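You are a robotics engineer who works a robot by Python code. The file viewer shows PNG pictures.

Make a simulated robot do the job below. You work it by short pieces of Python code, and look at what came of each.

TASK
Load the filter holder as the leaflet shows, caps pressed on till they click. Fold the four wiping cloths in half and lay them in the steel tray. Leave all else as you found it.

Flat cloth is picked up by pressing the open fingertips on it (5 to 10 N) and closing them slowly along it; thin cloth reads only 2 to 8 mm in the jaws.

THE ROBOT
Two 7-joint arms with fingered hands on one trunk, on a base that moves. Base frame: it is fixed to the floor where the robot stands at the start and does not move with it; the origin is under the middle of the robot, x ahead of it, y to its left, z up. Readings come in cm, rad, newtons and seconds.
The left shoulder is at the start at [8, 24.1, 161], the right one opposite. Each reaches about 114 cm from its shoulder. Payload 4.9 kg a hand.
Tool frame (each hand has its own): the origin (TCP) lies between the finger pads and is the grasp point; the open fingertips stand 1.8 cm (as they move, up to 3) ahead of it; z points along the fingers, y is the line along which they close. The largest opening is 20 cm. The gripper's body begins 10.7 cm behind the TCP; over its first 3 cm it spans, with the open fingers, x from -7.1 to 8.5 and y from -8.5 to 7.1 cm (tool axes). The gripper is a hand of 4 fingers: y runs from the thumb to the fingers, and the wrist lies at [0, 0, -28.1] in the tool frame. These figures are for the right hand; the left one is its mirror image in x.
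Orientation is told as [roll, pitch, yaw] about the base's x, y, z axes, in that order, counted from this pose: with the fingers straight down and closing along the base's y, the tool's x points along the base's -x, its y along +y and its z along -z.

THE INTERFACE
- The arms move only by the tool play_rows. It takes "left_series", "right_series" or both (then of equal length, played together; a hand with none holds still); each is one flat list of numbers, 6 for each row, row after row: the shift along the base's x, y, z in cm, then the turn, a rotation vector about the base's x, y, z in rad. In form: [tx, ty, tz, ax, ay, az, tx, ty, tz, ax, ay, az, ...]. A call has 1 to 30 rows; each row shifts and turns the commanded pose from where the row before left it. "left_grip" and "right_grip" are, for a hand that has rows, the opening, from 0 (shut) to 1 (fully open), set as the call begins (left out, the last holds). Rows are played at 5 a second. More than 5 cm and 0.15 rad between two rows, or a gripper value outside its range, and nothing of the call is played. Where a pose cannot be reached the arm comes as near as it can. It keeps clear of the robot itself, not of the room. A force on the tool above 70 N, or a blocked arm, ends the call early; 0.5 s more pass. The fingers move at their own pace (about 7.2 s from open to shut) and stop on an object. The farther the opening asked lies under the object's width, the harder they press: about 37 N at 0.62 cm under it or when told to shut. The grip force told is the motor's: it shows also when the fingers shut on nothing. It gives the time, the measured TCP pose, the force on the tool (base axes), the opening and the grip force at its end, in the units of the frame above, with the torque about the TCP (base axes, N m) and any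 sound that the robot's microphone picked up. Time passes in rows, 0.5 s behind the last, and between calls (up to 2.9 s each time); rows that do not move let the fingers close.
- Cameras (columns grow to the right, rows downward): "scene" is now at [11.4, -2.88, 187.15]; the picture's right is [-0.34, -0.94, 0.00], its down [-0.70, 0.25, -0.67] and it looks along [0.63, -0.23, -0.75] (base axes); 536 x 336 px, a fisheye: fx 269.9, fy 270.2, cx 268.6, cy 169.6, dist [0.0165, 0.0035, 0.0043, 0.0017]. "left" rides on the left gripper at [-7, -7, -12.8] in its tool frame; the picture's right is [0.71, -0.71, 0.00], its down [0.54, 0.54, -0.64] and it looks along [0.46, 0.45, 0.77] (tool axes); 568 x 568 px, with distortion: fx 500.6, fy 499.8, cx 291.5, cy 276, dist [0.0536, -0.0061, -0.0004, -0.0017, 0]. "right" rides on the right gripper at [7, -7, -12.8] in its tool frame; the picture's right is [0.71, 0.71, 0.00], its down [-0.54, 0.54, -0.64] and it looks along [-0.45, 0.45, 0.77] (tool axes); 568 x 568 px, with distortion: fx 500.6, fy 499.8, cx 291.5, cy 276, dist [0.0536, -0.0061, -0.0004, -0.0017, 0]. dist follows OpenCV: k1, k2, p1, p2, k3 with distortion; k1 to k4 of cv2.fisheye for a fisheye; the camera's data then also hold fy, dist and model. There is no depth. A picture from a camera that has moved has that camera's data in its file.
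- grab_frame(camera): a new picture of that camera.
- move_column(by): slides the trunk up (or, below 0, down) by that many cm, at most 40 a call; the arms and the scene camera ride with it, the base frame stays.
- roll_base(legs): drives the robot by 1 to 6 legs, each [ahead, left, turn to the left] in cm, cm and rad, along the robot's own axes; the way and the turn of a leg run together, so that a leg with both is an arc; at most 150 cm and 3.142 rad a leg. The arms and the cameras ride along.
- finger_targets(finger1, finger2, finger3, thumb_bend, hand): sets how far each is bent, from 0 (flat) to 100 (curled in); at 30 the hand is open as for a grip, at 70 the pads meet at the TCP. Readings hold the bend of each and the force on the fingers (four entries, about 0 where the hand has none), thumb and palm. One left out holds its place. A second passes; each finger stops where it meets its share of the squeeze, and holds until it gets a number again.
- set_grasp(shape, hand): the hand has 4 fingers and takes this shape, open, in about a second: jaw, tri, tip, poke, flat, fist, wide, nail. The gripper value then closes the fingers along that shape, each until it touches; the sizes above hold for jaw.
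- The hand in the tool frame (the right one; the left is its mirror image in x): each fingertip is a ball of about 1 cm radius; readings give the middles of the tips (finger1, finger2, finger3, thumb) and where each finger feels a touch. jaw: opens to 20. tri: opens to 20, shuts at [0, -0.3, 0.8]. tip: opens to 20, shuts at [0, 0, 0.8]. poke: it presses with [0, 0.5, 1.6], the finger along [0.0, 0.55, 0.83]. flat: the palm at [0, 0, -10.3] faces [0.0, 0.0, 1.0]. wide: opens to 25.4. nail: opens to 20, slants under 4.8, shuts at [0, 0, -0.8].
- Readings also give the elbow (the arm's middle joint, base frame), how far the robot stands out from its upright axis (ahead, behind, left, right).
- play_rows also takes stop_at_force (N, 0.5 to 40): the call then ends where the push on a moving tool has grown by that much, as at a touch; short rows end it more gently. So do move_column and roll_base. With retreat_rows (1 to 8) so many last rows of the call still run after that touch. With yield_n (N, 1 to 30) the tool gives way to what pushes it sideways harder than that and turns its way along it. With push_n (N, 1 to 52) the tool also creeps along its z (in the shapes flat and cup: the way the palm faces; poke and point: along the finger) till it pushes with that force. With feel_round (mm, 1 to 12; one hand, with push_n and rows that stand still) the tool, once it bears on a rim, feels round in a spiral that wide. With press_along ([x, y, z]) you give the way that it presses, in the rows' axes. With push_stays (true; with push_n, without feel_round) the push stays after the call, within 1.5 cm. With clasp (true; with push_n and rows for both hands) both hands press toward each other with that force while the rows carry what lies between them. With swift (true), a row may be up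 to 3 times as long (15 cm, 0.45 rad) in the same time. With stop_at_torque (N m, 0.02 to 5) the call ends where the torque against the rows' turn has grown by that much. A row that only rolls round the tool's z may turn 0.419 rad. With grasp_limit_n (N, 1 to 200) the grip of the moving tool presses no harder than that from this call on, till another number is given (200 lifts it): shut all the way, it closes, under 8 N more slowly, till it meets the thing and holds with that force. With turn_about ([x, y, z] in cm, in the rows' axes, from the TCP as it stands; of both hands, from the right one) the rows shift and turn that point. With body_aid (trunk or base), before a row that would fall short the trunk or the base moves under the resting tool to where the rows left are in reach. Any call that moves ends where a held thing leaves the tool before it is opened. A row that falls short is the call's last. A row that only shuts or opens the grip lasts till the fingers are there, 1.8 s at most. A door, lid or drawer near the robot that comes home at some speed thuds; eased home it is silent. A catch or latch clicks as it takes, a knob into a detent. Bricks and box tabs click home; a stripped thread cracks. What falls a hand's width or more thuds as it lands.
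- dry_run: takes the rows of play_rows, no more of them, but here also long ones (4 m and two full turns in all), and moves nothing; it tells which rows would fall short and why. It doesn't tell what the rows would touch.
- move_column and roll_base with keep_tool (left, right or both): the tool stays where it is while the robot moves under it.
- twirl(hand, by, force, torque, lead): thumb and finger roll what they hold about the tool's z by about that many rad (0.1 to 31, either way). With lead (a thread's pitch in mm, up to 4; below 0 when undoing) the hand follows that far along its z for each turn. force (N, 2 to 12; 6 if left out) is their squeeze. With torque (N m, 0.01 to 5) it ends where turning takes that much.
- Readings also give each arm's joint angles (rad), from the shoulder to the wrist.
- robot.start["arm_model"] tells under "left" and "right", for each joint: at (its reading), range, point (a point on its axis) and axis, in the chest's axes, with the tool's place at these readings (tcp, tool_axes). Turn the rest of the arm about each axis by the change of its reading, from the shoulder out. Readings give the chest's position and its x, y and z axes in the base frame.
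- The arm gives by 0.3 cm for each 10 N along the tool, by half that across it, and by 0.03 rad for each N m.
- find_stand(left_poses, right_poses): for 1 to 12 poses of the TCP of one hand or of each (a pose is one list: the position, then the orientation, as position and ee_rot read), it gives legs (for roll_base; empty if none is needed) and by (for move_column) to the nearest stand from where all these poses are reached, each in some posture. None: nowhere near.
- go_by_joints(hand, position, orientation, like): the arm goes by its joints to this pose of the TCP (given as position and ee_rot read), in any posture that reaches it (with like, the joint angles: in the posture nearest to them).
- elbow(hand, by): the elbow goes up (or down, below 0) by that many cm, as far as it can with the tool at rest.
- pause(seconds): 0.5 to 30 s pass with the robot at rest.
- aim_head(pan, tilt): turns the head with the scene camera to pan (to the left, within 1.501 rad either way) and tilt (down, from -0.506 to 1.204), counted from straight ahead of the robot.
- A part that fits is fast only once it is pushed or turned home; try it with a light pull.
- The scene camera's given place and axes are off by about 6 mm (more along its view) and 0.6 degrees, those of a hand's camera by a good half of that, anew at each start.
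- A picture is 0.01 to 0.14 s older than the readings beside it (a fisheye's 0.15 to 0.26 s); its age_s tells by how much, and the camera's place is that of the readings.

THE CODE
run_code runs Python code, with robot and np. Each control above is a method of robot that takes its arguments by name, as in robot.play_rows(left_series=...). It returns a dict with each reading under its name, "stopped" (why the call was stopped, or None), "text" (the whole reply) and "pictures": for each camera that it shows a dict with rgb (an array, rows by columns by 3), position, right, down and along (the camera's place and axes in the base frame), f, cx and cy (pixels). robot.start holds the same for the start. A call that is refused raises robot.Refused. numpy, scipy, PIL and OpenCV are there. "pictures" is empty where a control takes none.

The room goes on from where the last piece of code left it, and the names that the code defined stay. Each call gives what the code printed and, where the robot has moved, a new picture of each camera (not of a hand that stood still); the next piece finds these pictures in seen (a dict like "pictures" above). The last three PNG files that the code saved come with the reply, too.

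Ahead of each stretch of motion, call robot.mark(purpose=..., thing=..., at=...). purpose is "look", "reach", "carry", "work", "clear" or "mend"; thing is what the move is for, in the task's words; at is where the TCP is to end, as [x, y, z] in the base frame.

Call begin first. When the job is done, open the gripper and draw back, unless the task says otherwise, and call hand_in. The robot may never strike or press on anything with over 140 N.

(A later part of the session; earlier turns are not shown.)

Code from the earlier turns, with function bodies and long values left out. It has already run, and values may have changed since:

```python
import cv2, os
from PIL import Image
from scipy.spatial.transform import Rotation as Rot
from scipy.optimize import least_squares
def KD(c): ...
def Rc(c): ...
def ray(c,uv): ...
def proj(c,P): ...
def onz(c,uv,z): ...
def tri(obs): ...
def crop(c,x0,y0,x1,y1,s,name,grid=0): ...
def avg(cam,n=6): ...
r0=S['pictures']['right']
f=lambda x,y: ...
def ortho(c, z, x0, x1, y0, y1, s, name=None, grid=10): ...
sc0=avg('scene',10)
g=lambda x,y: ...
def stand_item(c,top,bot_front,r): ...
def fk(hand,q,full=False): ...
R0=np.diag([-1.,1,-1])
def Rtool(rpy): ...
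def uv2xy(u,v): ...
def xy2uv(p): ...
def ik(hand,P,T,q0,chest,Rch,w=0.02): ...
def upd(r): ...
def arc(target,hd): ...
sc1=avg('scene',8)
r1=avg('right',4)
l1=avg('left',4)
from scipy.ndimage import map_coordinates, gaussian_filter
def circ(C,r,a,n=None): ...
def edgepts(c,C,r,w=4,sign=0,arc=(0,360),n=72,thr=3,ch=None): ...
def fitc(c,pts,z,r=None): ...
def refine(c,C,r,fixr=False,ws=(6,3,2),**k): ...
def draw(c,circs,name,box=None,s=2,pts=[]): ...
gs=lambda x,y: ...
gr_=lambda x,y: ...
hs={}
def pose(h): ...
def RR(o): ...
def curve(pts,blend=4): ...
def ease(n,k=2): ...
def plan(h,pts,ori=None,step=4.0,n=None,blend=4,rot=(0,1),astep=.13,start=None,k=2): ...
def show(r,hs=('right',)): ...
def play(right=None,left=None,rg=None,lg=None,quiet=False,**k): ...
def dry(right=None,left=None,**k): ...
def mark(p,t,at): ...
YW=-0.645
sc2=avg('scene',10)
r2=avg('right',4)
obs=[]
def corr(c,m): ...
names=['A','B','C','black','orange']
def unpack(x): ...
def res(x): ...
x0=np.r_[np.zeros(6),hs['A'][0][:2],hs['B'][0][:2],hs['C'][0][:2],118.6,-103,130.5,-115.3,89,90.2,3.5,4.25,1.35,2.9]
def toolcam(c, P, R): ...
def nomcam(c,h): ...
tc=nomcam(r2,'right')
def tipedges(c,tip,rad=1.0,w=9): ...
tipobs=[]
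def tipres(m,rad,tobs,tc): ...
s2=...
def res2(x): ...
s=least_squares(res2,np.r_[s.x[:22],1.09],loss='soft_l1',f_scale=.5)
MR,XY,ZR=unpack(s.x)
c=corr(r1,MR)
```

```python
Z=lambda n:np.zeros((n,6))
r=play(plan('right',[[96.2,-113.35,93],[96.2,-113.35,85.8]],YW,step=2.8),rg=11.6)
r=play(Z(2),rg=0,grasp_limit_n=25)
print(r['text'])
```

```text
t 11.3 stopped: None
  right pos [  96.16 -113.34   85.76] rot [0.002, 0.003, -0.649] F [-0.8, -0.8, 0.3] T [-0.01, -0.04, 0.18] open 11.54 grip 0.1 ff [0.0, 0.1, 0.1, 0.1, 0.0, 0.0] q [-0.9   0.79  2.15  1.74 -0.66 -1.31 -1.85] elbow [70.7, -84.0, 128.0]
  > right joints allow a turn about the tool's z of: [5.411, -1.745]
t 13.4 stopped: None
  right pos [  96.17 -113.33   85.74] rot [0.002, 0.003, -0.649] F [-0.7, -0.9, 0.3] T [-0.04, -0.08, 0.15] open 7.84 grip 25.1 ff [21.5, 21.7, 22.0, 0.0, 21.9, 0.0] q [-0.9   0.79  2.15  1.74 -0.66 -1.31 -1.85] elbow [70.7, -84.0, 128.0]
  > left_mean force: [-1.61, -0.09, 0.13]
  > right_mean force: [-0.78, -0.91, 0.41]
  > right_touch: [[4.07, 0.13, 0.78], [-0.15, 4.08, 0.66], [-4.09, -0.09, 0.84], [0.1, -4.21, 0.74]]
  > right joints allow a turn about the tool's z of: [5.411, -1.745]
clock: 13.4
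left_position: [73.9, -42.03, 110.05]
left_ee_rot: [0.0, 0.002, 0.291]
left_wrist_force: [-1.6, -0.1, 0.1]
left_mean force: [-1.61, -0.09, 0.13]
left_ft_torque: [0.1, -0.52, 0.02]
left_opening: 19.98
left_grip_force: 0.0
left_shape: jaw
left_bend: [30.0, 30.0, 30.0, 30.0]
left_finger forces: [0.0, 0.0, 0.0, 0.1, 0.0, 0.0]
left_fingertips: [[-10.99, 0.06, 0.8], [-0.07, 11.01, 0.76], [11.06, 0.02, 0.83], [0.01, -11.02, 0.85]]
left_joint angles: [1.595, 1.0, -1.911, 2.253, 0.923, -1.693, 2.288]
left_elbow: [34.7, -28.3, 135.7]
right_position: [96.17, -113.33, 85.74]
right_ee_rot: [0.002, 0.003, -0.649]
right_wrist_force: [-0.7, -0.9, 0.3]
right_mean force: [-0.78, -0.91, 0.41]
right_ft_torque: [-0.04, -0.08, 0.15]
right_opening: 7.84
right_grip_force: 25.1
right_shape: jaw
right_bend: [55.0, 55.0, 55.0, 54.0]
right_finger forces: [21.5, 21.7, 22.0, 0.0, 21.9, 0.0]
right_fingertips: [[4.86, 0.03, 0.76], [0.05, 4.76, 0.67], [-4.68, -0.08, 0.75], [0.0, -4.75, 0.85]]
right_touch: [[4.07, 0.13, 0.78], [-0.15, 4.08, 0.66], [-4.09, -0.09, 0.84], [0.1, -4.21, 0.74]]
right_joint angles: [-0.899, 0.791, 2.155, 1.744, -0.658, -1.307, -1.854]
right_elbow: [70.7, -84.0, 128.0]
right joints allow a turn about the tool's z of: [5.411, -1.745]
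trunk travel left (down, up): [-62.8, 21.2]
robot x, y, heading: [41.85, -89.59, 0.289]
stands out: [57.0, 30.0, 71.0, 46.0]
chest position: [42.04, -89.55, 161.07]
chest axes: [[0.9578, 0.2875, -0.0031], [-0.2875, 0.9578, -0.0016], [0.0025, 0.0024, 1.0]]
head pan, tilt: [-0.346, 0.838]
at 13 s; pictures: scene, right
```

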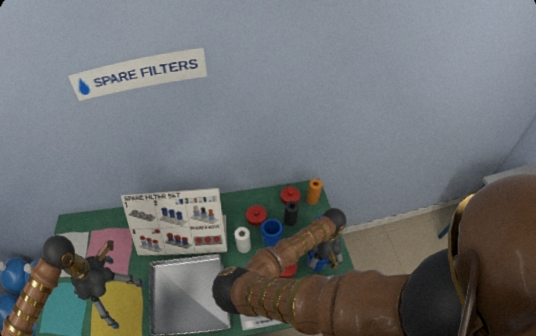

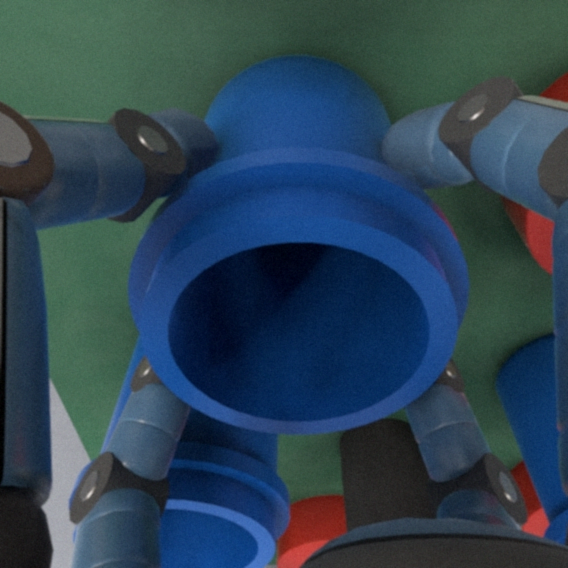

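```python
r3=avg('right',3); P3=pose('right')
mark('carry','first blue housing',[82.3,-112.6,87])
r=play(plan('right',[[96.2,-113.35,94],[82.3,-112.6,94]],YW,step=3.2,blend=4))
r4=avg('right',4); P4=pose('right')
```

```text
t 15.7 stopped: None
  right pos [  82.28 -112.59   94.08] rot [0.003, 0.002, -0.649] F [0.9, -0.3, -2.1] T [-0.07, 0.21, 0.2] open 7.84 grip 24.9 ff [22.7, 22.4, 21.2, 0.0, 21.6, 0.0] q [-1.16  0.93  2.44  2.19 -0.55 -1.43 -2.05] elbow [63.0, -77.4, 131.7]
  > right_touch: [[4.09, 0.11, 0.81], [-0.1, 4.11, 0.7], [-4.15, 0.02, 0.79], [0.09, -4.22, 0.69]]
  > right joints allow a turn about the tool's z of: [5.585, -1.396]
at 16 s; pictures: scene, right
```

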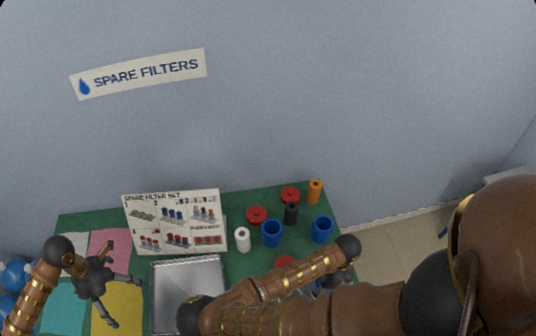

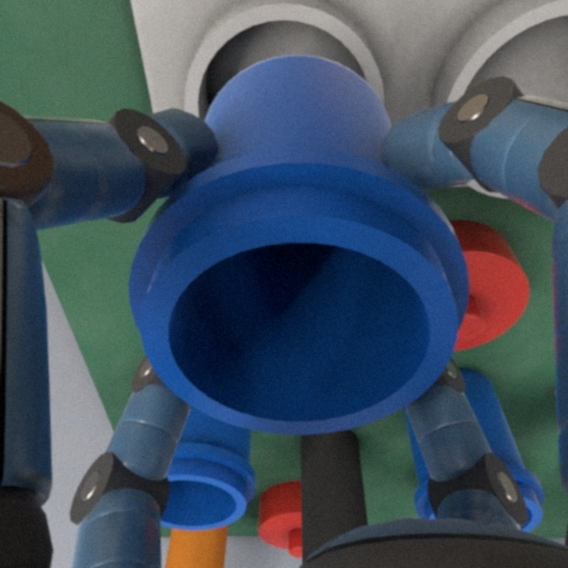

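```python
c4=corr(r4,MR); c3=corr(r3,MR)
# held housing
for c,P in((c3,P3),(c4,P4)):
    z=P[0][2]+3.7
    C,ri,e,pi_=refine(c,np.r_[P[0][:2],z],3.4,sign=1,ws=(12,5,2)); C2,ro,e2,po_=refine(c,C,ri+.75,ws=(4,2)); print('held rim',C-P[0],ri,e,C2-P[0],ro,e2)
    if c is c3: hp3=(pi_,po_)
Cb,rb,e,pb=refine(c4,np.r_[P4[0][:2],P4[0][2]-8.35],4.1,ws=(8,4,2),arc=(130,250),ch=(1,0,-1),n=40); print('bottom',Cb-P4[0],rb,e)
Cb,rb,e,pb=refine(c4,np.r_[P4[0][:2],P4[0][2]-8.35],4.1,fixr=True,ws=(8,4,2),arc=(130,250),ch=(1,0,-1),n=40); print('bottom',Cb-P4[0],rb,e)
for z in (81,81.5,82):
    p=onz(c4,np.array([[201,100],[205,65],[240,30],[285,21],[330,31],[360,62]]),z)
    x=least_squares(lambda x:np.linalg.norm(p[:,:2]-x[:2],axis=1)-x[2],[84,-113,5]).x
    C,ri,e,s3i=refine(c4,np.r_[x[:2],z],x[2],sign=1,ws=(4,2),arc=(110,290)); C2,ro,e2,s3o=refine(c4,C,ri+.8,sign=-1,ws=(4,2),arc=(110,290),thr=1); print(z,C,ri,e,C2,ro,e2)
    p=onz(c4,np.array([[464,88],[480,58],[520,28],[562,14]]),z)
    x=least_squares(lambda x:np.linalg.norm(p[:,:2]-x[:2],axis=1)-ri,[80,-99]).x
    Cq,rq,e,s2i=refine(c4,np.r_[x[:2],z],ri,fixr=True,sign=1,ws=(4,2),arc=(180,275)); print('    s2',Cq,e)
draw(c4,[(C,ri),(C2,ro),(Cq,ri),(Cb,4.1)],'a.png',(120,0,568,260),3)
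draw(corr(r1,MR),[(C,ri),(C2,ro),(Cq,ro)],'b.png',(430,0,568,330),3)
```

```text
held rim [ 0.07 -0.01  3.7 ] 3.401810475306721 0.006012431218610725 [ 0.08 -0.01  3.7 ] 4.119201113335912 0.009922569211433974
held rim [0.07 0.02 3.7 ] 3.4082527471456188 0.006679134458785541 [0.08 0.02 3.7 ] 4.121069261040745 0.01191385267144085
bottom [ 0.69  0.12 -8.35] 4.361767322002293 0.005507501844908891
bottom [ 0.39  0.08 -8.35] 4.1 0.025544367951532365
81 [  83.08 -113.05   81.  ] 4.4991856766440135 0.0049896290941644494 [  83.08 -113.06   81.  ] 5.204044179489454 0.007187918327755227
    s2 [ 81.15 -99.67  81.  ] 0.005737776559642249
81.5 [  82.87 -113.07   81.5 ] 4.411673751271961 0.004897227131609672 [  82.87 -113.08   81.5 ] 5.102930442472772 0.006880435328849188
    s2 [ 80.98 -99.95  81.5 ] 0.005581324191767045
82 [  82.66 -113.09   82.  ] 4.324162035199795 0.004802638131399473 [  82.66 -113.1    82.  ] 5.001572203538117 0.005803996818519508
    s2 [  80.81 -100.23   82.  ] 0.005494108119432184
at 16 s; pictures: a.png, b.png
```

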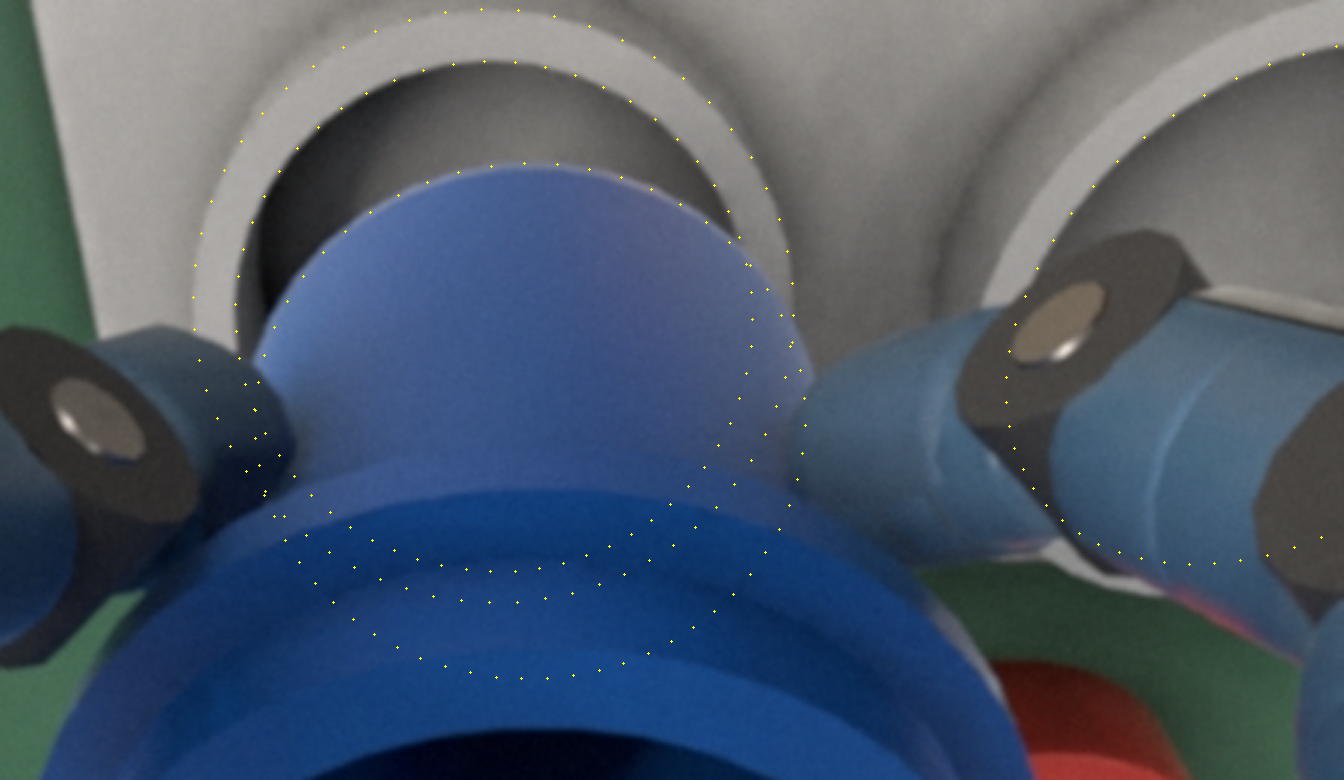

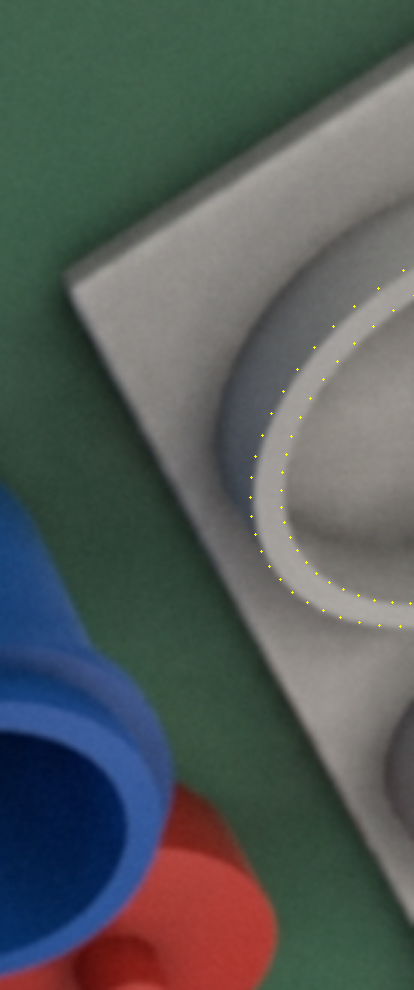

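```python
S3=np.array([82.65,-113.08]); S2=np.array([80.81,-100.22]); S1=2*S2-S3
tgt=S3-[0.06,0.0]
r=play(plan('right',[[*tgt,91.5],[*tgt,85.6]],YW,step=0.8,blend=1,rot=(0,.3),k=0),stop_at_force=8)
```

```text
t 19.4 stopped: stopped in row 11 (right hand): the force on the tool changed by as much as was asked; the commanded pose now lies on the row's line, as far along as the tool got
  right pos [  82.65 -113.15   86.92] rot [-0.004, -0.002, -0.642] F [-0.5, -0.6, -0.7] T [-0.02, 0.45, 0.12] open 7.86 grip 25.2 ff [24.0, 23.3, 22.6, 0.1, 22.7, 0.1] q [-1.15  0.85  2.48  2.01 -0.5  -1.31 -2.02] elbow [62.8, -79.7, 129.3]
  > right_touch: [[4.19, 0.16, 0.7], [-0.04, 4.11, 0.69], [-4.03, -0.02, 0.79], [0.04, -4.05, 0.61]]
  > right joints allow a turn about the tool's z of: [5.411, -1.396]
  > stopped in row 11 (right hand): the force on the tool changed by as much as was asked; the commanded pose now lies on the row's line, as far along as the tool got
at 19 s; pictures: scene, right
```

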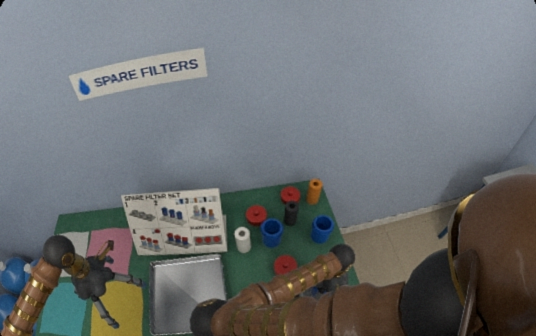

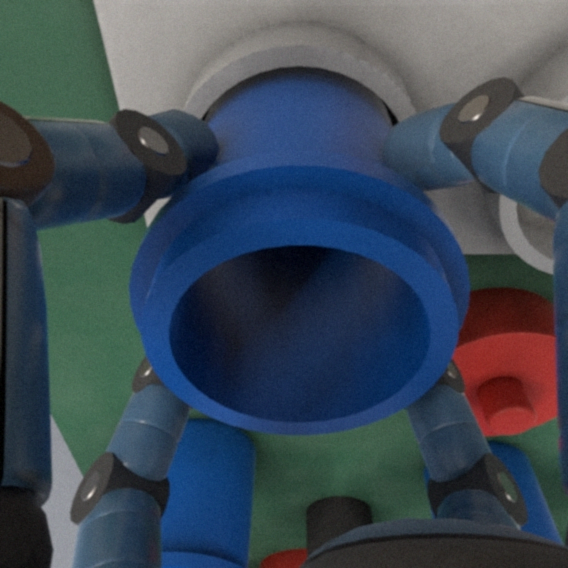

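```python
r5=avg('right',3); P5=pose('right')
ct=corr(tc,MR)
def onplane(c,uv,ax,val):
    d=ray(c,uv); return c['position']+d*(val-c['position'][ax])/d[ax]
print('tip7.16',[onplane(ct,np.array(p)/2,1,-1.15) for p in [(228,803),(130,1037)]], onplane(ct,np.array((150,165))/2,0,1.15))
print('tip11',[onplane(ct,np.array(p)/2,1,-1.15) for p in [(160,866),(120,1058)]])
print('tip4.8',[onplane(ct,np.array(p),1,-1.15) for p in [(145,372),(90,486)]],[onplane(ct,np.array(p),0,1.15) for p in [(148,136),(5,135)]])
```

```text
tip7.16 [array([-7.8 , -1.15, -2.1 ]), array([-8.44, -1.15, -5.82])] [ 1.15 -7.64 -2.16]
tip11 [array([-9.83, -1.15, -2.4 ]), array([-8.53, -1.15, -6.08])]
tip4.8 [array([-6.07, -1.15, -1.81]), array([-7.46, -1.15, -5.22])] [array([ 1.15, -5.94, -2.  ]), array([ 1.15, -7.84, -4.97])]
at 19 s; pictures: none, as the robot has not moved
```

```python
mark('clear','first blue housing',[82.65,-113.1,95])
r=play(Z(1),rg=11.6)
mark('reach','second blue housing',[109.3,-116.6,85.8])
B=np.array([109.3,-116.6])
R=plan('right',[[82.65,-113.15,97],[*B,97],[*B,85.8]],YW,step=4,blend=[3.5,4])
r=play(R)
r6=seen6=r['pictures']['right']; P6=pose('right')
c=corr(r6,MR); C,ri,e,_=refine(c,np.r_[B,89.45],3.4,sign=1,ws=(14,5,2)); print(C,ri,e)
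```

```text
t 20.8 stopped: None
  right pos [  82.61 -113.12   86.91] rot [-0.002, -0.003, -0.642] F [1.3, -0.2, 0.1] T [-0.01, 0.41, 0.14] open 11.57 grip 0.0 ff [0.0, 0.1, 0.1, 0.1, 0.0, 0.0] q [-1.15  0.85  2.49  2.01 -0.49 -1.3  -2.02] elbow [62.7, -79.7, 129.3]
  > left_mean force: [-0.87, -0.07, 0.75]
  > right_mean force: [0.92, -0.51, 0.3]
  > right joints allow a turn about the tool's z of: [5.411, -1.396]
t 24.1 stopped: None
  right pos [ 109.35 -116.57   85.79] rot [-0.002, -0.003, -0.642] F [0.5, 0.1, 0.1] T [-0.03, 0.25, 0.12] open 11.58 grip 0.0 ff [0.0, 0.0, 0.0, 0.1, 0.0, 0.0] q [-0.54  0.75  1.79  1.41 -0.76 -1.3  -1.71] elbow [79.3, -91.2, 127.9]
  > right joints allow a turn about the tool's z of: [5.061, -1.745]
Traceback (most recent call last):
  File "code22", line 8, in <module>
    r6=seen6=r['pictures']['right']; P6=pose('right')
             ~~~~~~~~~~~~~^^^^^^^^^
KeyError: 'right'
at 24 s; pictures: scene, right
```

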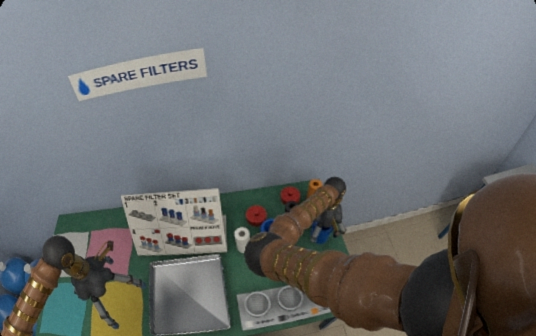

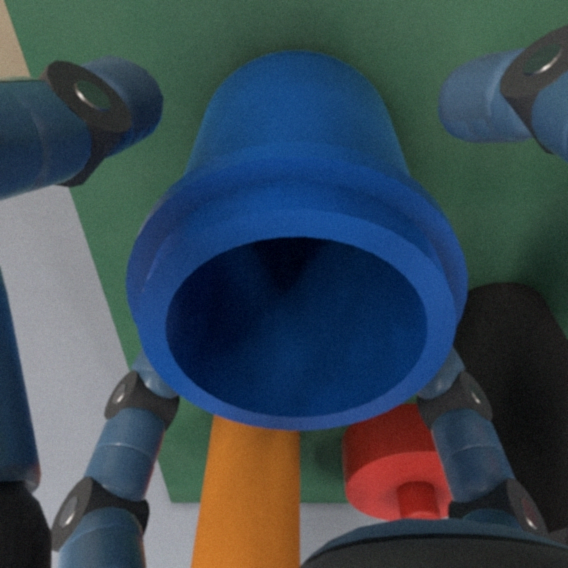

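```python
r=play(Z(1),rg=0,grasp_limit_n=25)
assert 7.4<r['right_opening']<8.3
mark('carry','second blue housing',[*S2,86.9])
r=play(plan('right',[[*B,95],[93,-102.5,95],[*S2,94.6],[*S2,92]],YW,step=4,blend=[3.5,6,2]))
r7=avg('right',3); P7=pose('right'); c=corr(r7,MR)
def held_h(c,P):
    C,ri,e,_=refine(c,np.r_[P[:2],P[2]+3.66],3.4,sign=1,ws=(12,5,2)); 
    Cb,rb,e2,_=refine(c,np.r_[P[:2],P[2]-7.3],4.12,fixr=True,ws=(8,4,2),arc=(130,250),ch=(1,0,-1),n=40); return C-P,ri,Cb-P,e2
print(held_h(corr(r4,MR),P4[0])); print(held_h(c,P7[0]))
C,ri,e,p=refine(c,np.r_[S2,82],4.32,fixr=True,sign=1,ws=(5,3,2),arc=(130,250)); print(C,e,len(p))
C2,ri,e,p=refine(c,np.r_[S2,82],5.0,fixr=True,sign=-1,ws=(5,3,2),arc=(120,260),thr=1); print(C2,e,len(p))
C1,ri,e,p=refine(c,np.r_[S1,82],4.32,fixr=True,sign=1,ws=(5,3,2),arc=(200,290)); print(C1,e,len(p),S1)
draw(c,[(C,4.32),(C2,5),(C1,4.32)],'a.png',(120,0,568,300),2)
```

```text
t 26.4 stopped: None
  right pos [ 109.33 -116.58   85.7 ] rot [-0.002, -0.003, -0.642] F [0.7, -0.1, 0.2] T [-0.02, 0.27, 0.13] open 7.86 grip 24.5 ff [21.8, 21.3, 21.7, 0.0, 21.6, 0.0] q [-0.54  0.75  1.79  1.41 -0.76 -1.29 -1.71] elbow [79.3, -91.3, 127.9]
  > left_mean force: [0.1, -0.15, 0.48]
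  > right_mean force: [0.49, 0.05, 0.2]
  > right_touch: [[4.2, -0.06, 0.73], [0.12, 4.01, 0.63], [-3.99, 0.09, 0.71], [0.0, -4.14, 0.74]]
  > right joints allow a turn about the tool's z of: [5.061, -1.745]
t 29.4 stopped: None
  right pos [  80.82 -100.25   92.  ] rot [0.003, 0.003, -0.644] F [0.9, 0.0, -1.9] T [0.02, 0.29, 0.02] open 7.86 grip 25.1 ff [21.2, 22.6, 23.1, 0.0, 21.2, 0.1] q [-1.43  1.04  2.47  2.14 -0.59 -1.27 -1.76] elbow [53.1, -73.79, 135.7]
  > right_touch: [[4.07, 0.01, 0.84], [-0.01, 4.05, 0.71], [-4.05, 0.05, 0.74], [-0.12, -4.22, 0.67]]
  > right joints allow a turn about the tool's z of: [5.061, -1.571]
(array([0.11, 0.02, 3.66]), np.float64(3.423538997218819), array([ 0.14,  0.03, -7.3 ]), np.float64(0.006579408651468999))
(array([0.15, 0.04, 3.66]), np.float64(3.445698367114183), array([ 0.11,  0.08, -7.3 ]), np.float64(0.0065454396330251186))
[  80.77 -100.24   82.  ] 0.004760859334790535 72
[  80.76 -100.28   82.  ] 0.019299402880690764 61
[ 79.08 -87.52  82.  ] 0.02908020086219487 41 [ 78.97 -87.36]
at 29 s; pictures: scene, right, a.png
```

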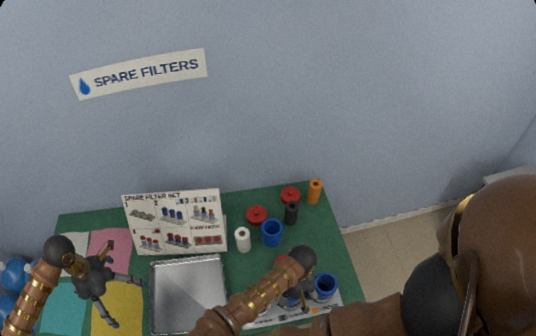

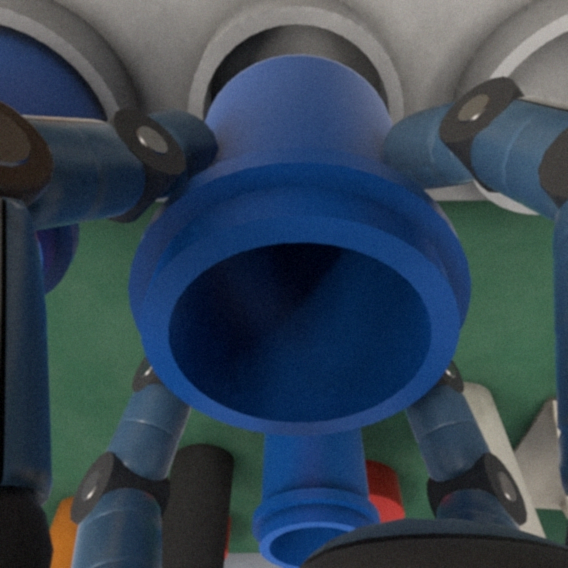

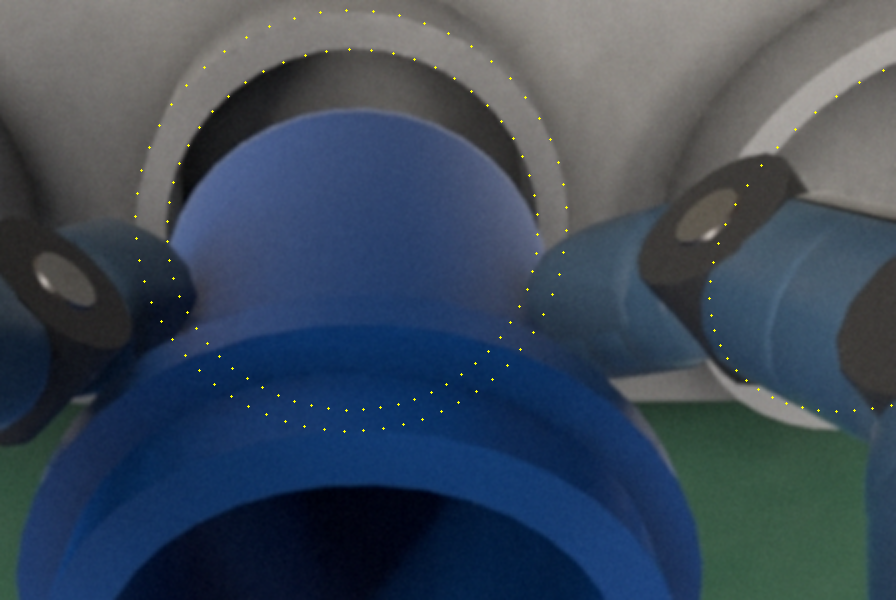

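```python
S2=np.array([80.77,-100.24]); S1=np.array([78.92,-87.39])
tgt=S2-[0.1,0.06]
r=play(plan('right',[[*tgt,90.6],[*tgt,85.8]],YW,step=0.8,blend=.5,rot=(0,.3),k=0),stop_at_force=8)
assert r['right_position'][2]<87.4
mark('clear','second blue housing',[*S2,96])
r=play(Z(1),rg=11.6,quiet=True)
A=np.array([108.8,-94.72]); YA=-0.3
mark('reach','third blue housing',[*A,85.8])
p=pose('right')[0]
r=play(plan('right',[[*p[:2],97],[*A,97],[*A,85.8]],YA,step=4,blend=[3.5,4],rot=(.2,.7)))
r8=avg('right',3); P8=pose('right'); c=corr(r8,MR); C,ri,e,_=refine(c,np.r_[A,89.45],3.4,sign=1,ws=(14,5,2)); print(C,ri,e)
```

```text
t 32.4 stopped: stopped in row 8 (right hand): the force on the tool changed by as much as was asked; the commanded pose now lies on the row's line, as far along as the tool got
  right pos [  80.66 -100.21   86.85] rot [0.002, 0.002, -0.644] F [1.1, -0.6, 0.9] T [0.18, 0.19, 0.07] open 7.89 grip 24.6 ff [23.0, 23.9, 23.0, 0.0, 22.2, 0.0] q [-1.43  0.98  2.51  2.01 -0.55 -1.2  -1.74] elbow [53.3, -75.4, 133.5]
  > right_touch: [[4.09, -0.04, 0.71], [0.03, 4.07, 0.72], [-4.05, 0.11, 0.69], [-0.12, -4.13, 0.71]]
  > right joints allow a turn about the tool's z of: [4.887, -1.571]
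  > stopped in row 8 (right hand): the force on the tool changed by as much as was asked; the commanded pose now lies on the row's line, as far along as the tool got
t 37.0 stopped: None
  right pos [108.79 -94.71  85.75] rot [-0.002, 0.002, -0.304] F [0.7, -0.4, 0.9] T [-0.04, 0.09, 0.12] open 11.55 grip 0.1 ff [0.0, 0.1, 0.0, 0.1, 0.0, 0.0] q [-0.88  0.84  1.84  1.36 -0.86 -1.23 -1.69] elbow [72.6, -82.3, 130.4]
  > right joints allow a turn about the tool's z of: [4.887, -1.745]
[108.72 -94.67  89.45] 3.3818945243336116 0.003343061780195722
at 37 s; pictures: scene, right
```

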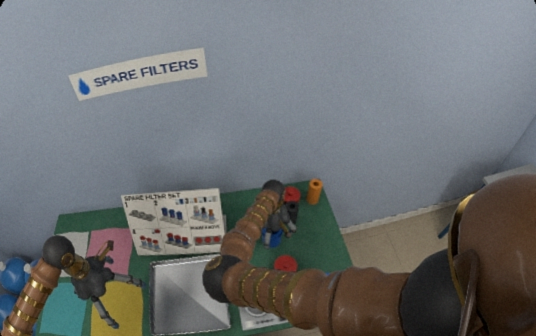

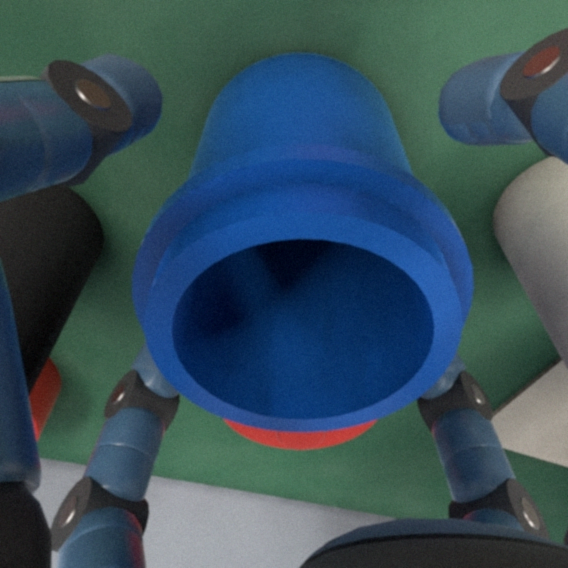

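```python
R=plan('right',[[*A,95],[*S1,95],[*S1,92]],YW,step=4,blend=[3.5,2.5],rot=(.25,.85))
t=robot.dry_run(right_series=[float(x) for x in R.ravel()])['text']; print(t)
assert 'every row is in reach' in t
r=play(Z(1),rg=0,grasp_limit_n=25)
assert 7.4<r['right_opening']<8.3
mark('carry','third blue housing',[*S1,86.9])
r=play(plan('right',[[*A,95],[*S1,95],[*S1,92]],YW,step=4,blend=[3.5,2.5],rot=(.25,.85)))
r9=avg('right',3); P9=pose('right'); c=corr(r9,MR)
print(held_h(c,P9[0]))
C,ri,e,p=refine(c,np.r_[S1,82],4.32,fixr=True,sign=1,ws=(5,3,2),arc=(130,250)); print(C,e,len(p))
```

```text
every row is in reach
right fingertips at the last pose, as now bent (base frame): [[73.6, -83.3, 91.2], [82.9, -82.1, 91.2], [84.3, -91.4, 91.3], [74.8, -92.8, 91.2]]
t 40.1 stopped: None
  right pos [108.85 -94.69  85.81] rot [-0.002, 0.0, -0.304] F [0.6, -0.5, 0.3] T [0.04, 0.06, 0.09] open 7.84 grip 25.3 ff [21.3, 21.3, 21.6, 0.0, 21.8, 0.0] q [-0.88  0.84  1.84  1.36 -0.86 -1.23 -1.69] elbow [72.6, -82.3, 130.4]
  > left_mean force: [-1.08, -0.14, 0.2]
  > right_mean force: [0.47, -0.47, 0.54]
  > right_touch: [[4.23, 0.01, 0.81], [0.13, 4.17, 0.67], [-4.05, 0.1, 0.65], [0.03, -4.03, 0.76]]
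  > right joints allow a turn about the tool's z of: [4.887, -1.745]
t 43.2 stopped: None
  right pos [ 78.91 -87.46  92.03] rot [0.002, -0.004, -0.646] F [-0.6, -0.1, -1.8] T [-0.06, -0.04, 0.21] open 7.84 grip 24.8 ff [21.2, 21.5, 22.8, 0.1, 22.2, 0.1] q [-1.63  1.15  2.4   2.05 -0.73 -1.15 -1.43] elbow [45.4, -72.7, 139.8]
  > right_touch: [[4.2, 0.07, 0.84], [-0.03, 4.12, 0.68], [-3.99, -0.02, 0.67], [0.01, -4.15, 0.69]]
  > right joints allow a turn about the tool's z of: [4.712, -0.698]
(array([0.06, 0.1 , 3.66]), np.float64(3.424108965764819), array([ 0.12,  0.09, -7.3 ]), np.float64(0.007516507832505681))
[ 78.88 -87.37  82.  ] 0.004194656790549978 72
at 43 s; pictures: scene, right
```

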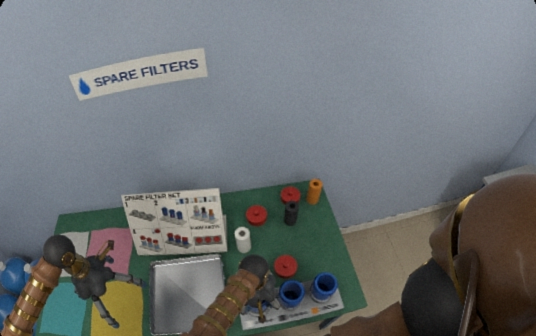

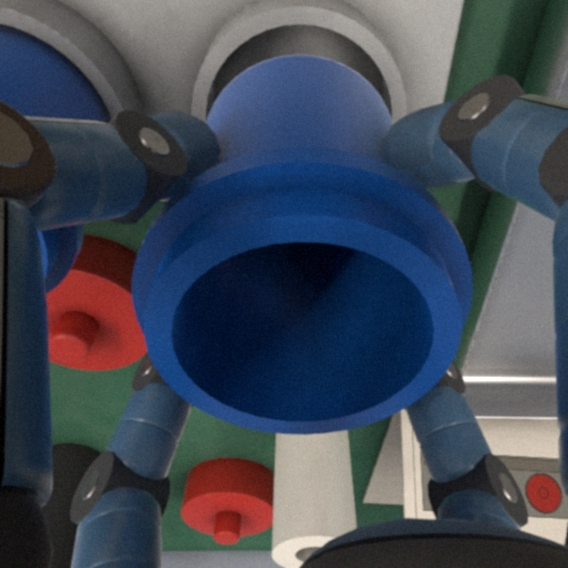

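```python
S1=np.array([78.88,-87.37]); tgt=S1-[0.1,0.08]
r=play(plan('right',[[*tgt,90.6],[*tgt,85.8]],YW,step=0.8,blend=.5,rot=(0,.3),k=0),stop_at_force=8)
assert r['right_position'][2]<87.4
for a,b in [((322.4,101.2),(218.4,187.7)),((329.5,153),(227,250.8)),((251,117.5),(120.7,194.5)),((263.3,173.5),(137.5,255))]:
    P,e=tri([(sc0,a),(sc2,b)]); print(P,e,xy2uv(P))
c=corr(r9,MR); crop(r9,170,400,568,568,3,'a.png',20)
print(onz(c,(308,553),90.45))
C,ri,e,p=refine(c,onz(c,(308,553),90.45),2.98,fixr=True,ws=(6,3,2),arc=(200,290)); print(C,e,len(p))
```

```text
t 46.1 stopped: stopped in row 8 (right hand): the force on the tool changed by as much as was asked; the commanded pose now lies on the row's line, as far along as the tool got
  right pos [ 78.71 -87.41  86.89] rot [-0.003, 0.003, -0.644] F [0.0, -1.0, 0.3] T [0.07, 0.05, 0.04] open 7.87 grip 25.0 ff [22.7, 22.0, 24.4, 0.0, 23.4, 0.1] q [-1.61  1.08  2.44  1.92 -0.7  -1.09 -1.41] elbow [46.5, -73.9, 137.3]
  > right_touch: [[4.23, 0.03, 0.71], [-0.04, 4.15, 0.72], [-4.04, 0.0, 0.72], [0.03, -4.12, 0.63]]
  > right joints allow a turn about the tool's z of: [4.538, -0.698]
  > stopped in row 8 (right hand): the force on the tool changed by as much as was asked; the commanded pose now lies on the row's line, as far along as the tool got
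[118.48 -73.08 104.62] [0.1, 0.1] [ 52.3  -98.13]
[103.61 -73.81  78.02] [0.5, 0.6] [ 37.47 -96.79]
[115.94 -31.23 105.19] [0.1, 0.2] [ 55.63 -56.34]
[100.55 -31.98  79.2 ] [0.2, 0.2] [ 40.28 -54.94]
[105.49 -82.8   90.45]
[105.68 -82.32  90.45] 0.011413996915378366 72
at 46 s; pictures: scene, right, a.png
```

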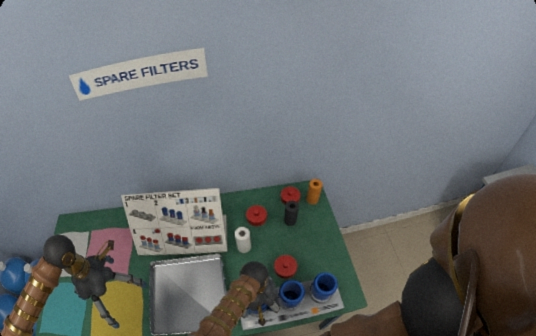

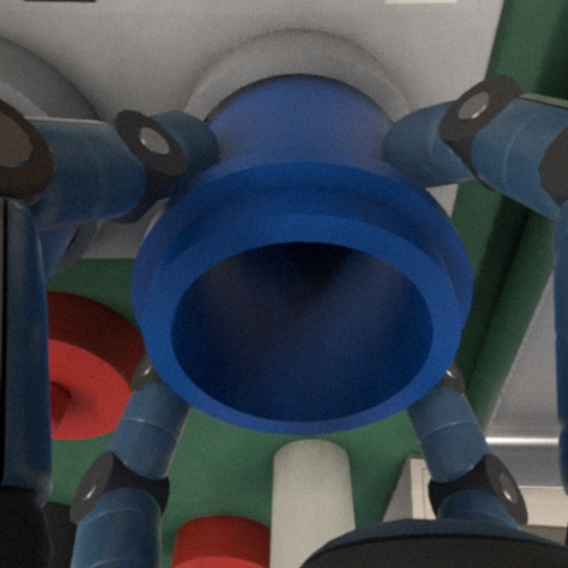

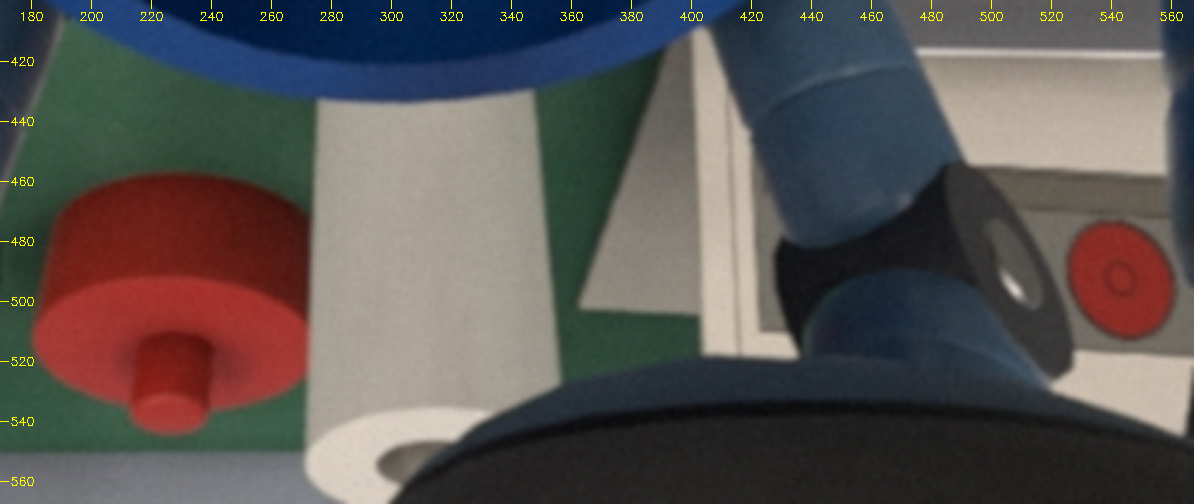

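```python
W=np.array([105.68,-82.32]); ZC=90.05
p=pose('right')[0]
R=plan('right',[[*p[:2],97],[*W,97],[*W,ZC]],YW,step=4,blend=[3.5,3.5])
R2=plan('right',[[*W,104.5],[*S1,104.5]],YW,step=5,blend=6,start=(np.r_[W,ZC],RR(YW)))
dry(np.r_[R,R2])
mark('clear','third blue housing',[*S1,97])
r=play(Z(1),rg=11.2,quiet=True)
mark('reach','white cartridge',[*W,ZC])
r=play(plan('right',[[*p[:2],97],[*W,97],[*W,ZC]],YW,step=4,blend=[3.5,3.5]),rg=10.2)
r10=avg('right',3); P10=pose('right'); c=corr(r10,MR); C,ri,e,_=refine(c,np.r_[W,90.45],1.36,sign=1,ws=(14,5,2)); print(C,ri,e)
C,ri,e,_=refine(c,C,2.98,ws=(5,2)); print(C,ri,e)
```

```text
dry: every row is in reach
right fingertips at the last pose, as now bent (base frame): [[75.1, -84.5, 103.7], [81.7, -83.6, 103.7], [82.6, -90.1, 103.7], [76.1, -91.1, 103.7]]
t 50.9 stopped: None
  right pos [105.68 -82.33  89.92] rot [0.002, -0.003, -0.644] F [0.3, -0.3, 1.5] T [0.03, 0.06, 0.12] open 10.14 grip 0.1 ff [0.0, 0.0, 0.0, 0.0, 0.1, 0.0] q [-1.04  1.02  1.95  1.41 -1.04 -1.16 -1.23] elbow [68.8, -75.3, 136.5]
  > right joints allow a turn about the tool's z of: [4.363, -2.269]
[105.79 -82.25  90.45] 1.3702461950128506 0.0021997267633163675
[105.79 -82.25  90.45] 2.983692273606547 0.002385432211634786
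at 51 s; pictures: scene, right
```

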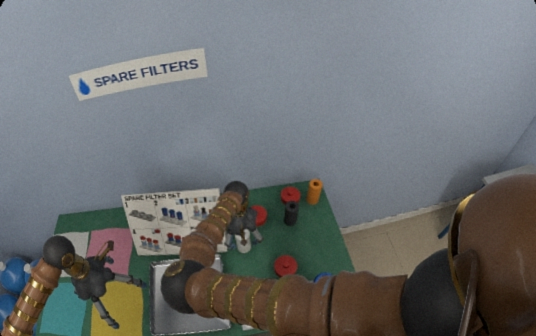

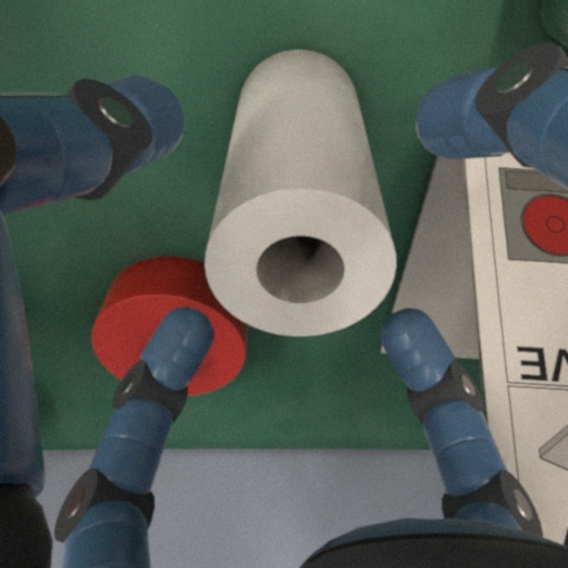

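```python
r=play(Z(1),rg=0,grasp_limit_n=15)
assert 5.2<r['right_opening']<6.3
mark('carry','white cartridge',[*S1,92.5])
H1=np.array([78.76,-87.42])
r=play(plan('right',[[*W,104.5],[*H1,104.5],[*H1,103.8]],YW,step=4,blend=[6,1]))
r11=avg('right',3); P11=pose('right'); c=corr(r11,MR)
```

```text
t 53.6 stopped: None
  right pos [105.67 -82.32  89.91] rot [0.004, -0.003, -0.644] F [0.1, -0.5, 1.5] T [0.03, -0.02, 0.13] open 5.36 grip 15.1 ff [12.1, 12.7, 12.3, 0.0, 12.8, 0.1] q [-1.04  1.02  1.95  1.41 -1.03 -1.16 -1.23] elbow [68.8, -75.3, 136.5]
  > left_mean force: [0.46, -0.87, 0.05]
  > right_mean force: [0.2, -0.47, 1.5]
  > right_touch: [[2.77, 0.21, 0.75], [-0.21, 3.39, 0.75], [-3.18, 0.21, 0.71], [-0.03, -2.55, 0.77]]
  > right joints allow a turn about the tool's z of: [4.363, -2.269]
t 56.6 stopped: None
  right pos [ 78.77 -87.43 103.84] rot [0.0, 0.005, -0.644] F [1.6, 1.0, 0.4] T [-0.17, 0.33, 0.16] open 5.33 grip 14.8 ff [12.4, 13.6, 13.0, 0.1, 12.5, 0.1] q [-1.66  1.27  2.26  2.29 -0.87 -1.31 -1.47] elbow [43.5, -70.6, 145.5]
  > right_touch: [[2.8, 0.2, 0.77], [-0.2, 3.38, 0.78], [-3.11, 0.26, 0.8], [-0.01, -2.6, 0.82]]
  > right joints allow a turn about the tool's z of: [0.175, -0.698]
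at 57 s; pictures: scene, right
```

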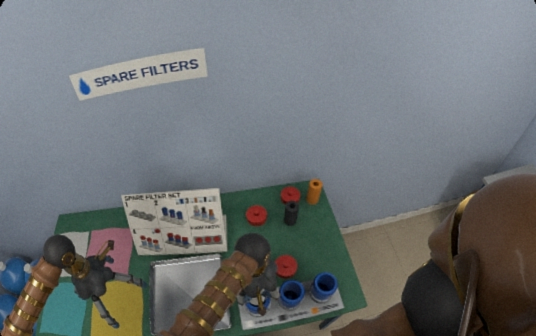

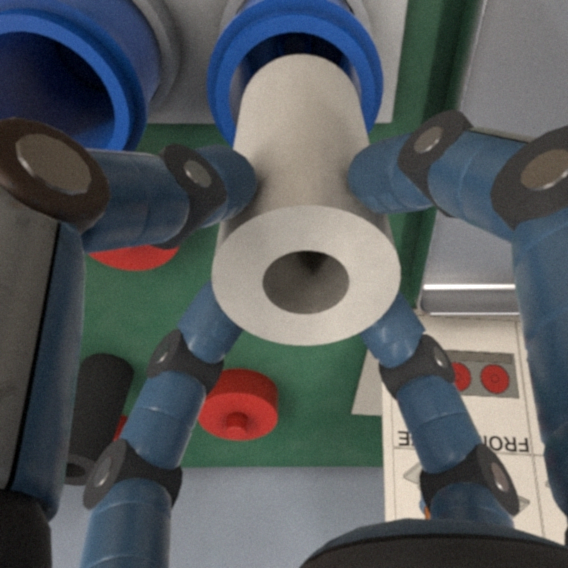

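```python
def held_c(c,P,dz=0.53,ch=(1,1,1),arc=(120,260)):
    C,ri,e,_=refine(c,np.r_[P[:2]+[.3,.1],P[2]+dz],1.36,ws=(16,6,2),sign=1); C,ro,e,_=refine(c,C,2.98,ws=(4,2),thr=1)
    Cb,rb,e2,p=refine(c,np.r_[C[:2],C[2]-12],2.98,fixr=True,ws=(7,4,2),arc=arc,ch=ch,n=40,thr=1); return C,ro,Cb,e2
C,ro,Cb,e=held_c(c,P11[0],ch=(-1,-.5,0)); print(C-P11[0],ro,Cb-P11[0],e)
Hh,ri,e,p=refine(c,np.r_[H1,90.55],3.4,fixr=True,ws=(6,3,2),sign=1,arc=(130,250)); print(Hh,e)
Ho,ro_,e,p=refine(c,Hh,4.12,fixr=True,ws=(3,2),sign=-1,arc=(110,270),thr=1); print(Ho,e)
H2,ri,e,p=refine(c,np.r_[S2,90.55],3.4,ws=(8,3,2),sign=1,arc=(20,200)); print(H2,ri,e)
draw(c,[(C,ro),(Cb,2.98),(Hh,3.4),(Ho,4.12),(H2,ri)],'a.png',(0,0,450,360),3)
```

```text
[0.58 0.35 0.53] 2.9694342179652415 [  0.11   0.25 -11.47] 0.0040445638346835455
[ 78.89 -87.42  90.55] 0.0034902974320800695
[ 78.87 -87.42  90.55] 0.01649516362974568
[  80.85 -100.18   90.55] 3.4329408555344663 0.003840454677429772
at 57 s; pictures: a.png
```

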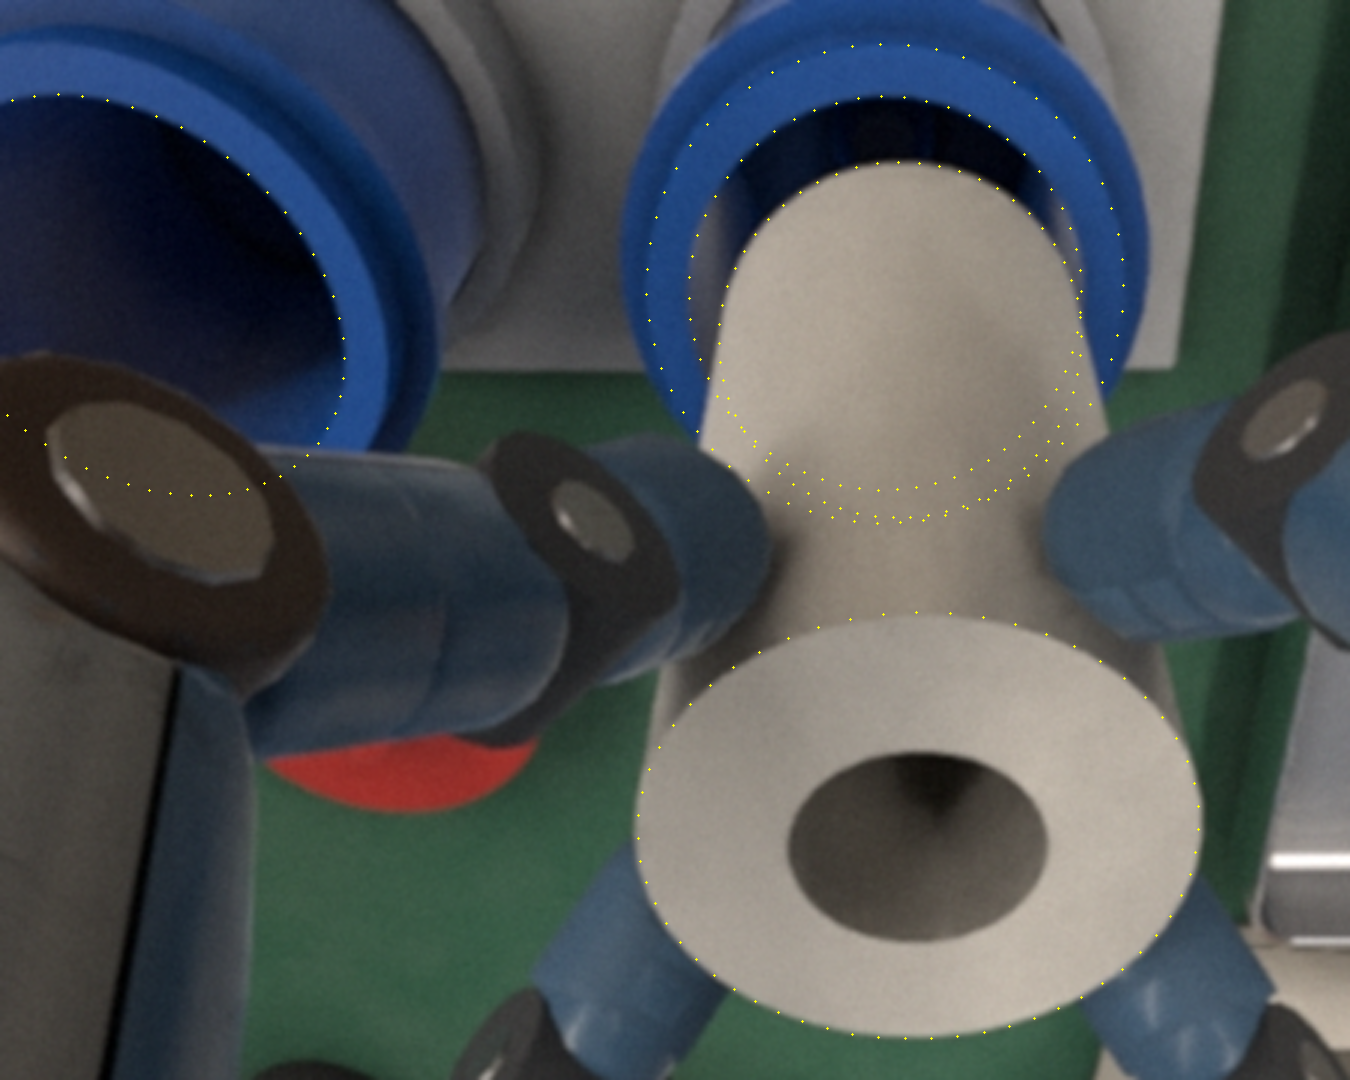

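```python
Ca,roa,Cba,ea=held_c(corr(r10,MR),P10[0],ch=(-1,0,-.5)); print(Ca,Cba,Cba-Ca,ea)
```

```text
[105.79 -82.25  90.45] [105.72 -82.26  78.45] [ -0.07  -0.01 -12.  ] 0.010604400591494256
at 57 s; pictures: none, as the robot has not moved
```

```python
def insert_cart(C,Cb,H,zend=92.55):
    p,Rn=pose('right'); ax=(C-Cb)-np.array([.07,.01,0]); ax/=np.linalg.norm(ax)
    rv=np.cross(ax,[0,0,1.]); dR=Rot.from_rotvec(rv); off=dR.apply(C-p); t=np.array(H[:2])-off[:2]
    print('tilt',rv,'target',t)
    R=np.r_[plan('right',[[*t,p[2]-.7]],dR*Rn,n=2,k=0),np.tile([0,0,(zend-p[2]+.7)/8,0,0,0],(8,1))]
    return play(R,stop_at_force=7)
r=insert_cart(C,Cb,Hh)
```

```text
tilt [ 0.01 -0.03  0.  ] target [ 78.33 -87.77]
t 61.5 stopped: None
  right pos [ 78.26 -87.75  92.71] rot [0.023, -0.017, -0.644] F [1.4, 0.0, 3.8] T [-0.07, 0.53, 0.17] open 5.33 grip 14.8 ff [14.7, 14.6, 14.3, 0.0, 12.6, 0.0] q [-1.68  1.14  2.41  2.08 -0.69 -1.16 -1.43] elbow [43.5, -73.4, 139.6]
  > right_touch: [[2.87, 0.09, 0.98], [-0.18, 3.48, 0.75], [-3.12, 0.21, 0.8], [-0.06, -2.58, 0.74]]
  > right joints allow a turn about the tool's z of: [4.712, -0.349]
at 62 s; pictures: scene, right
```

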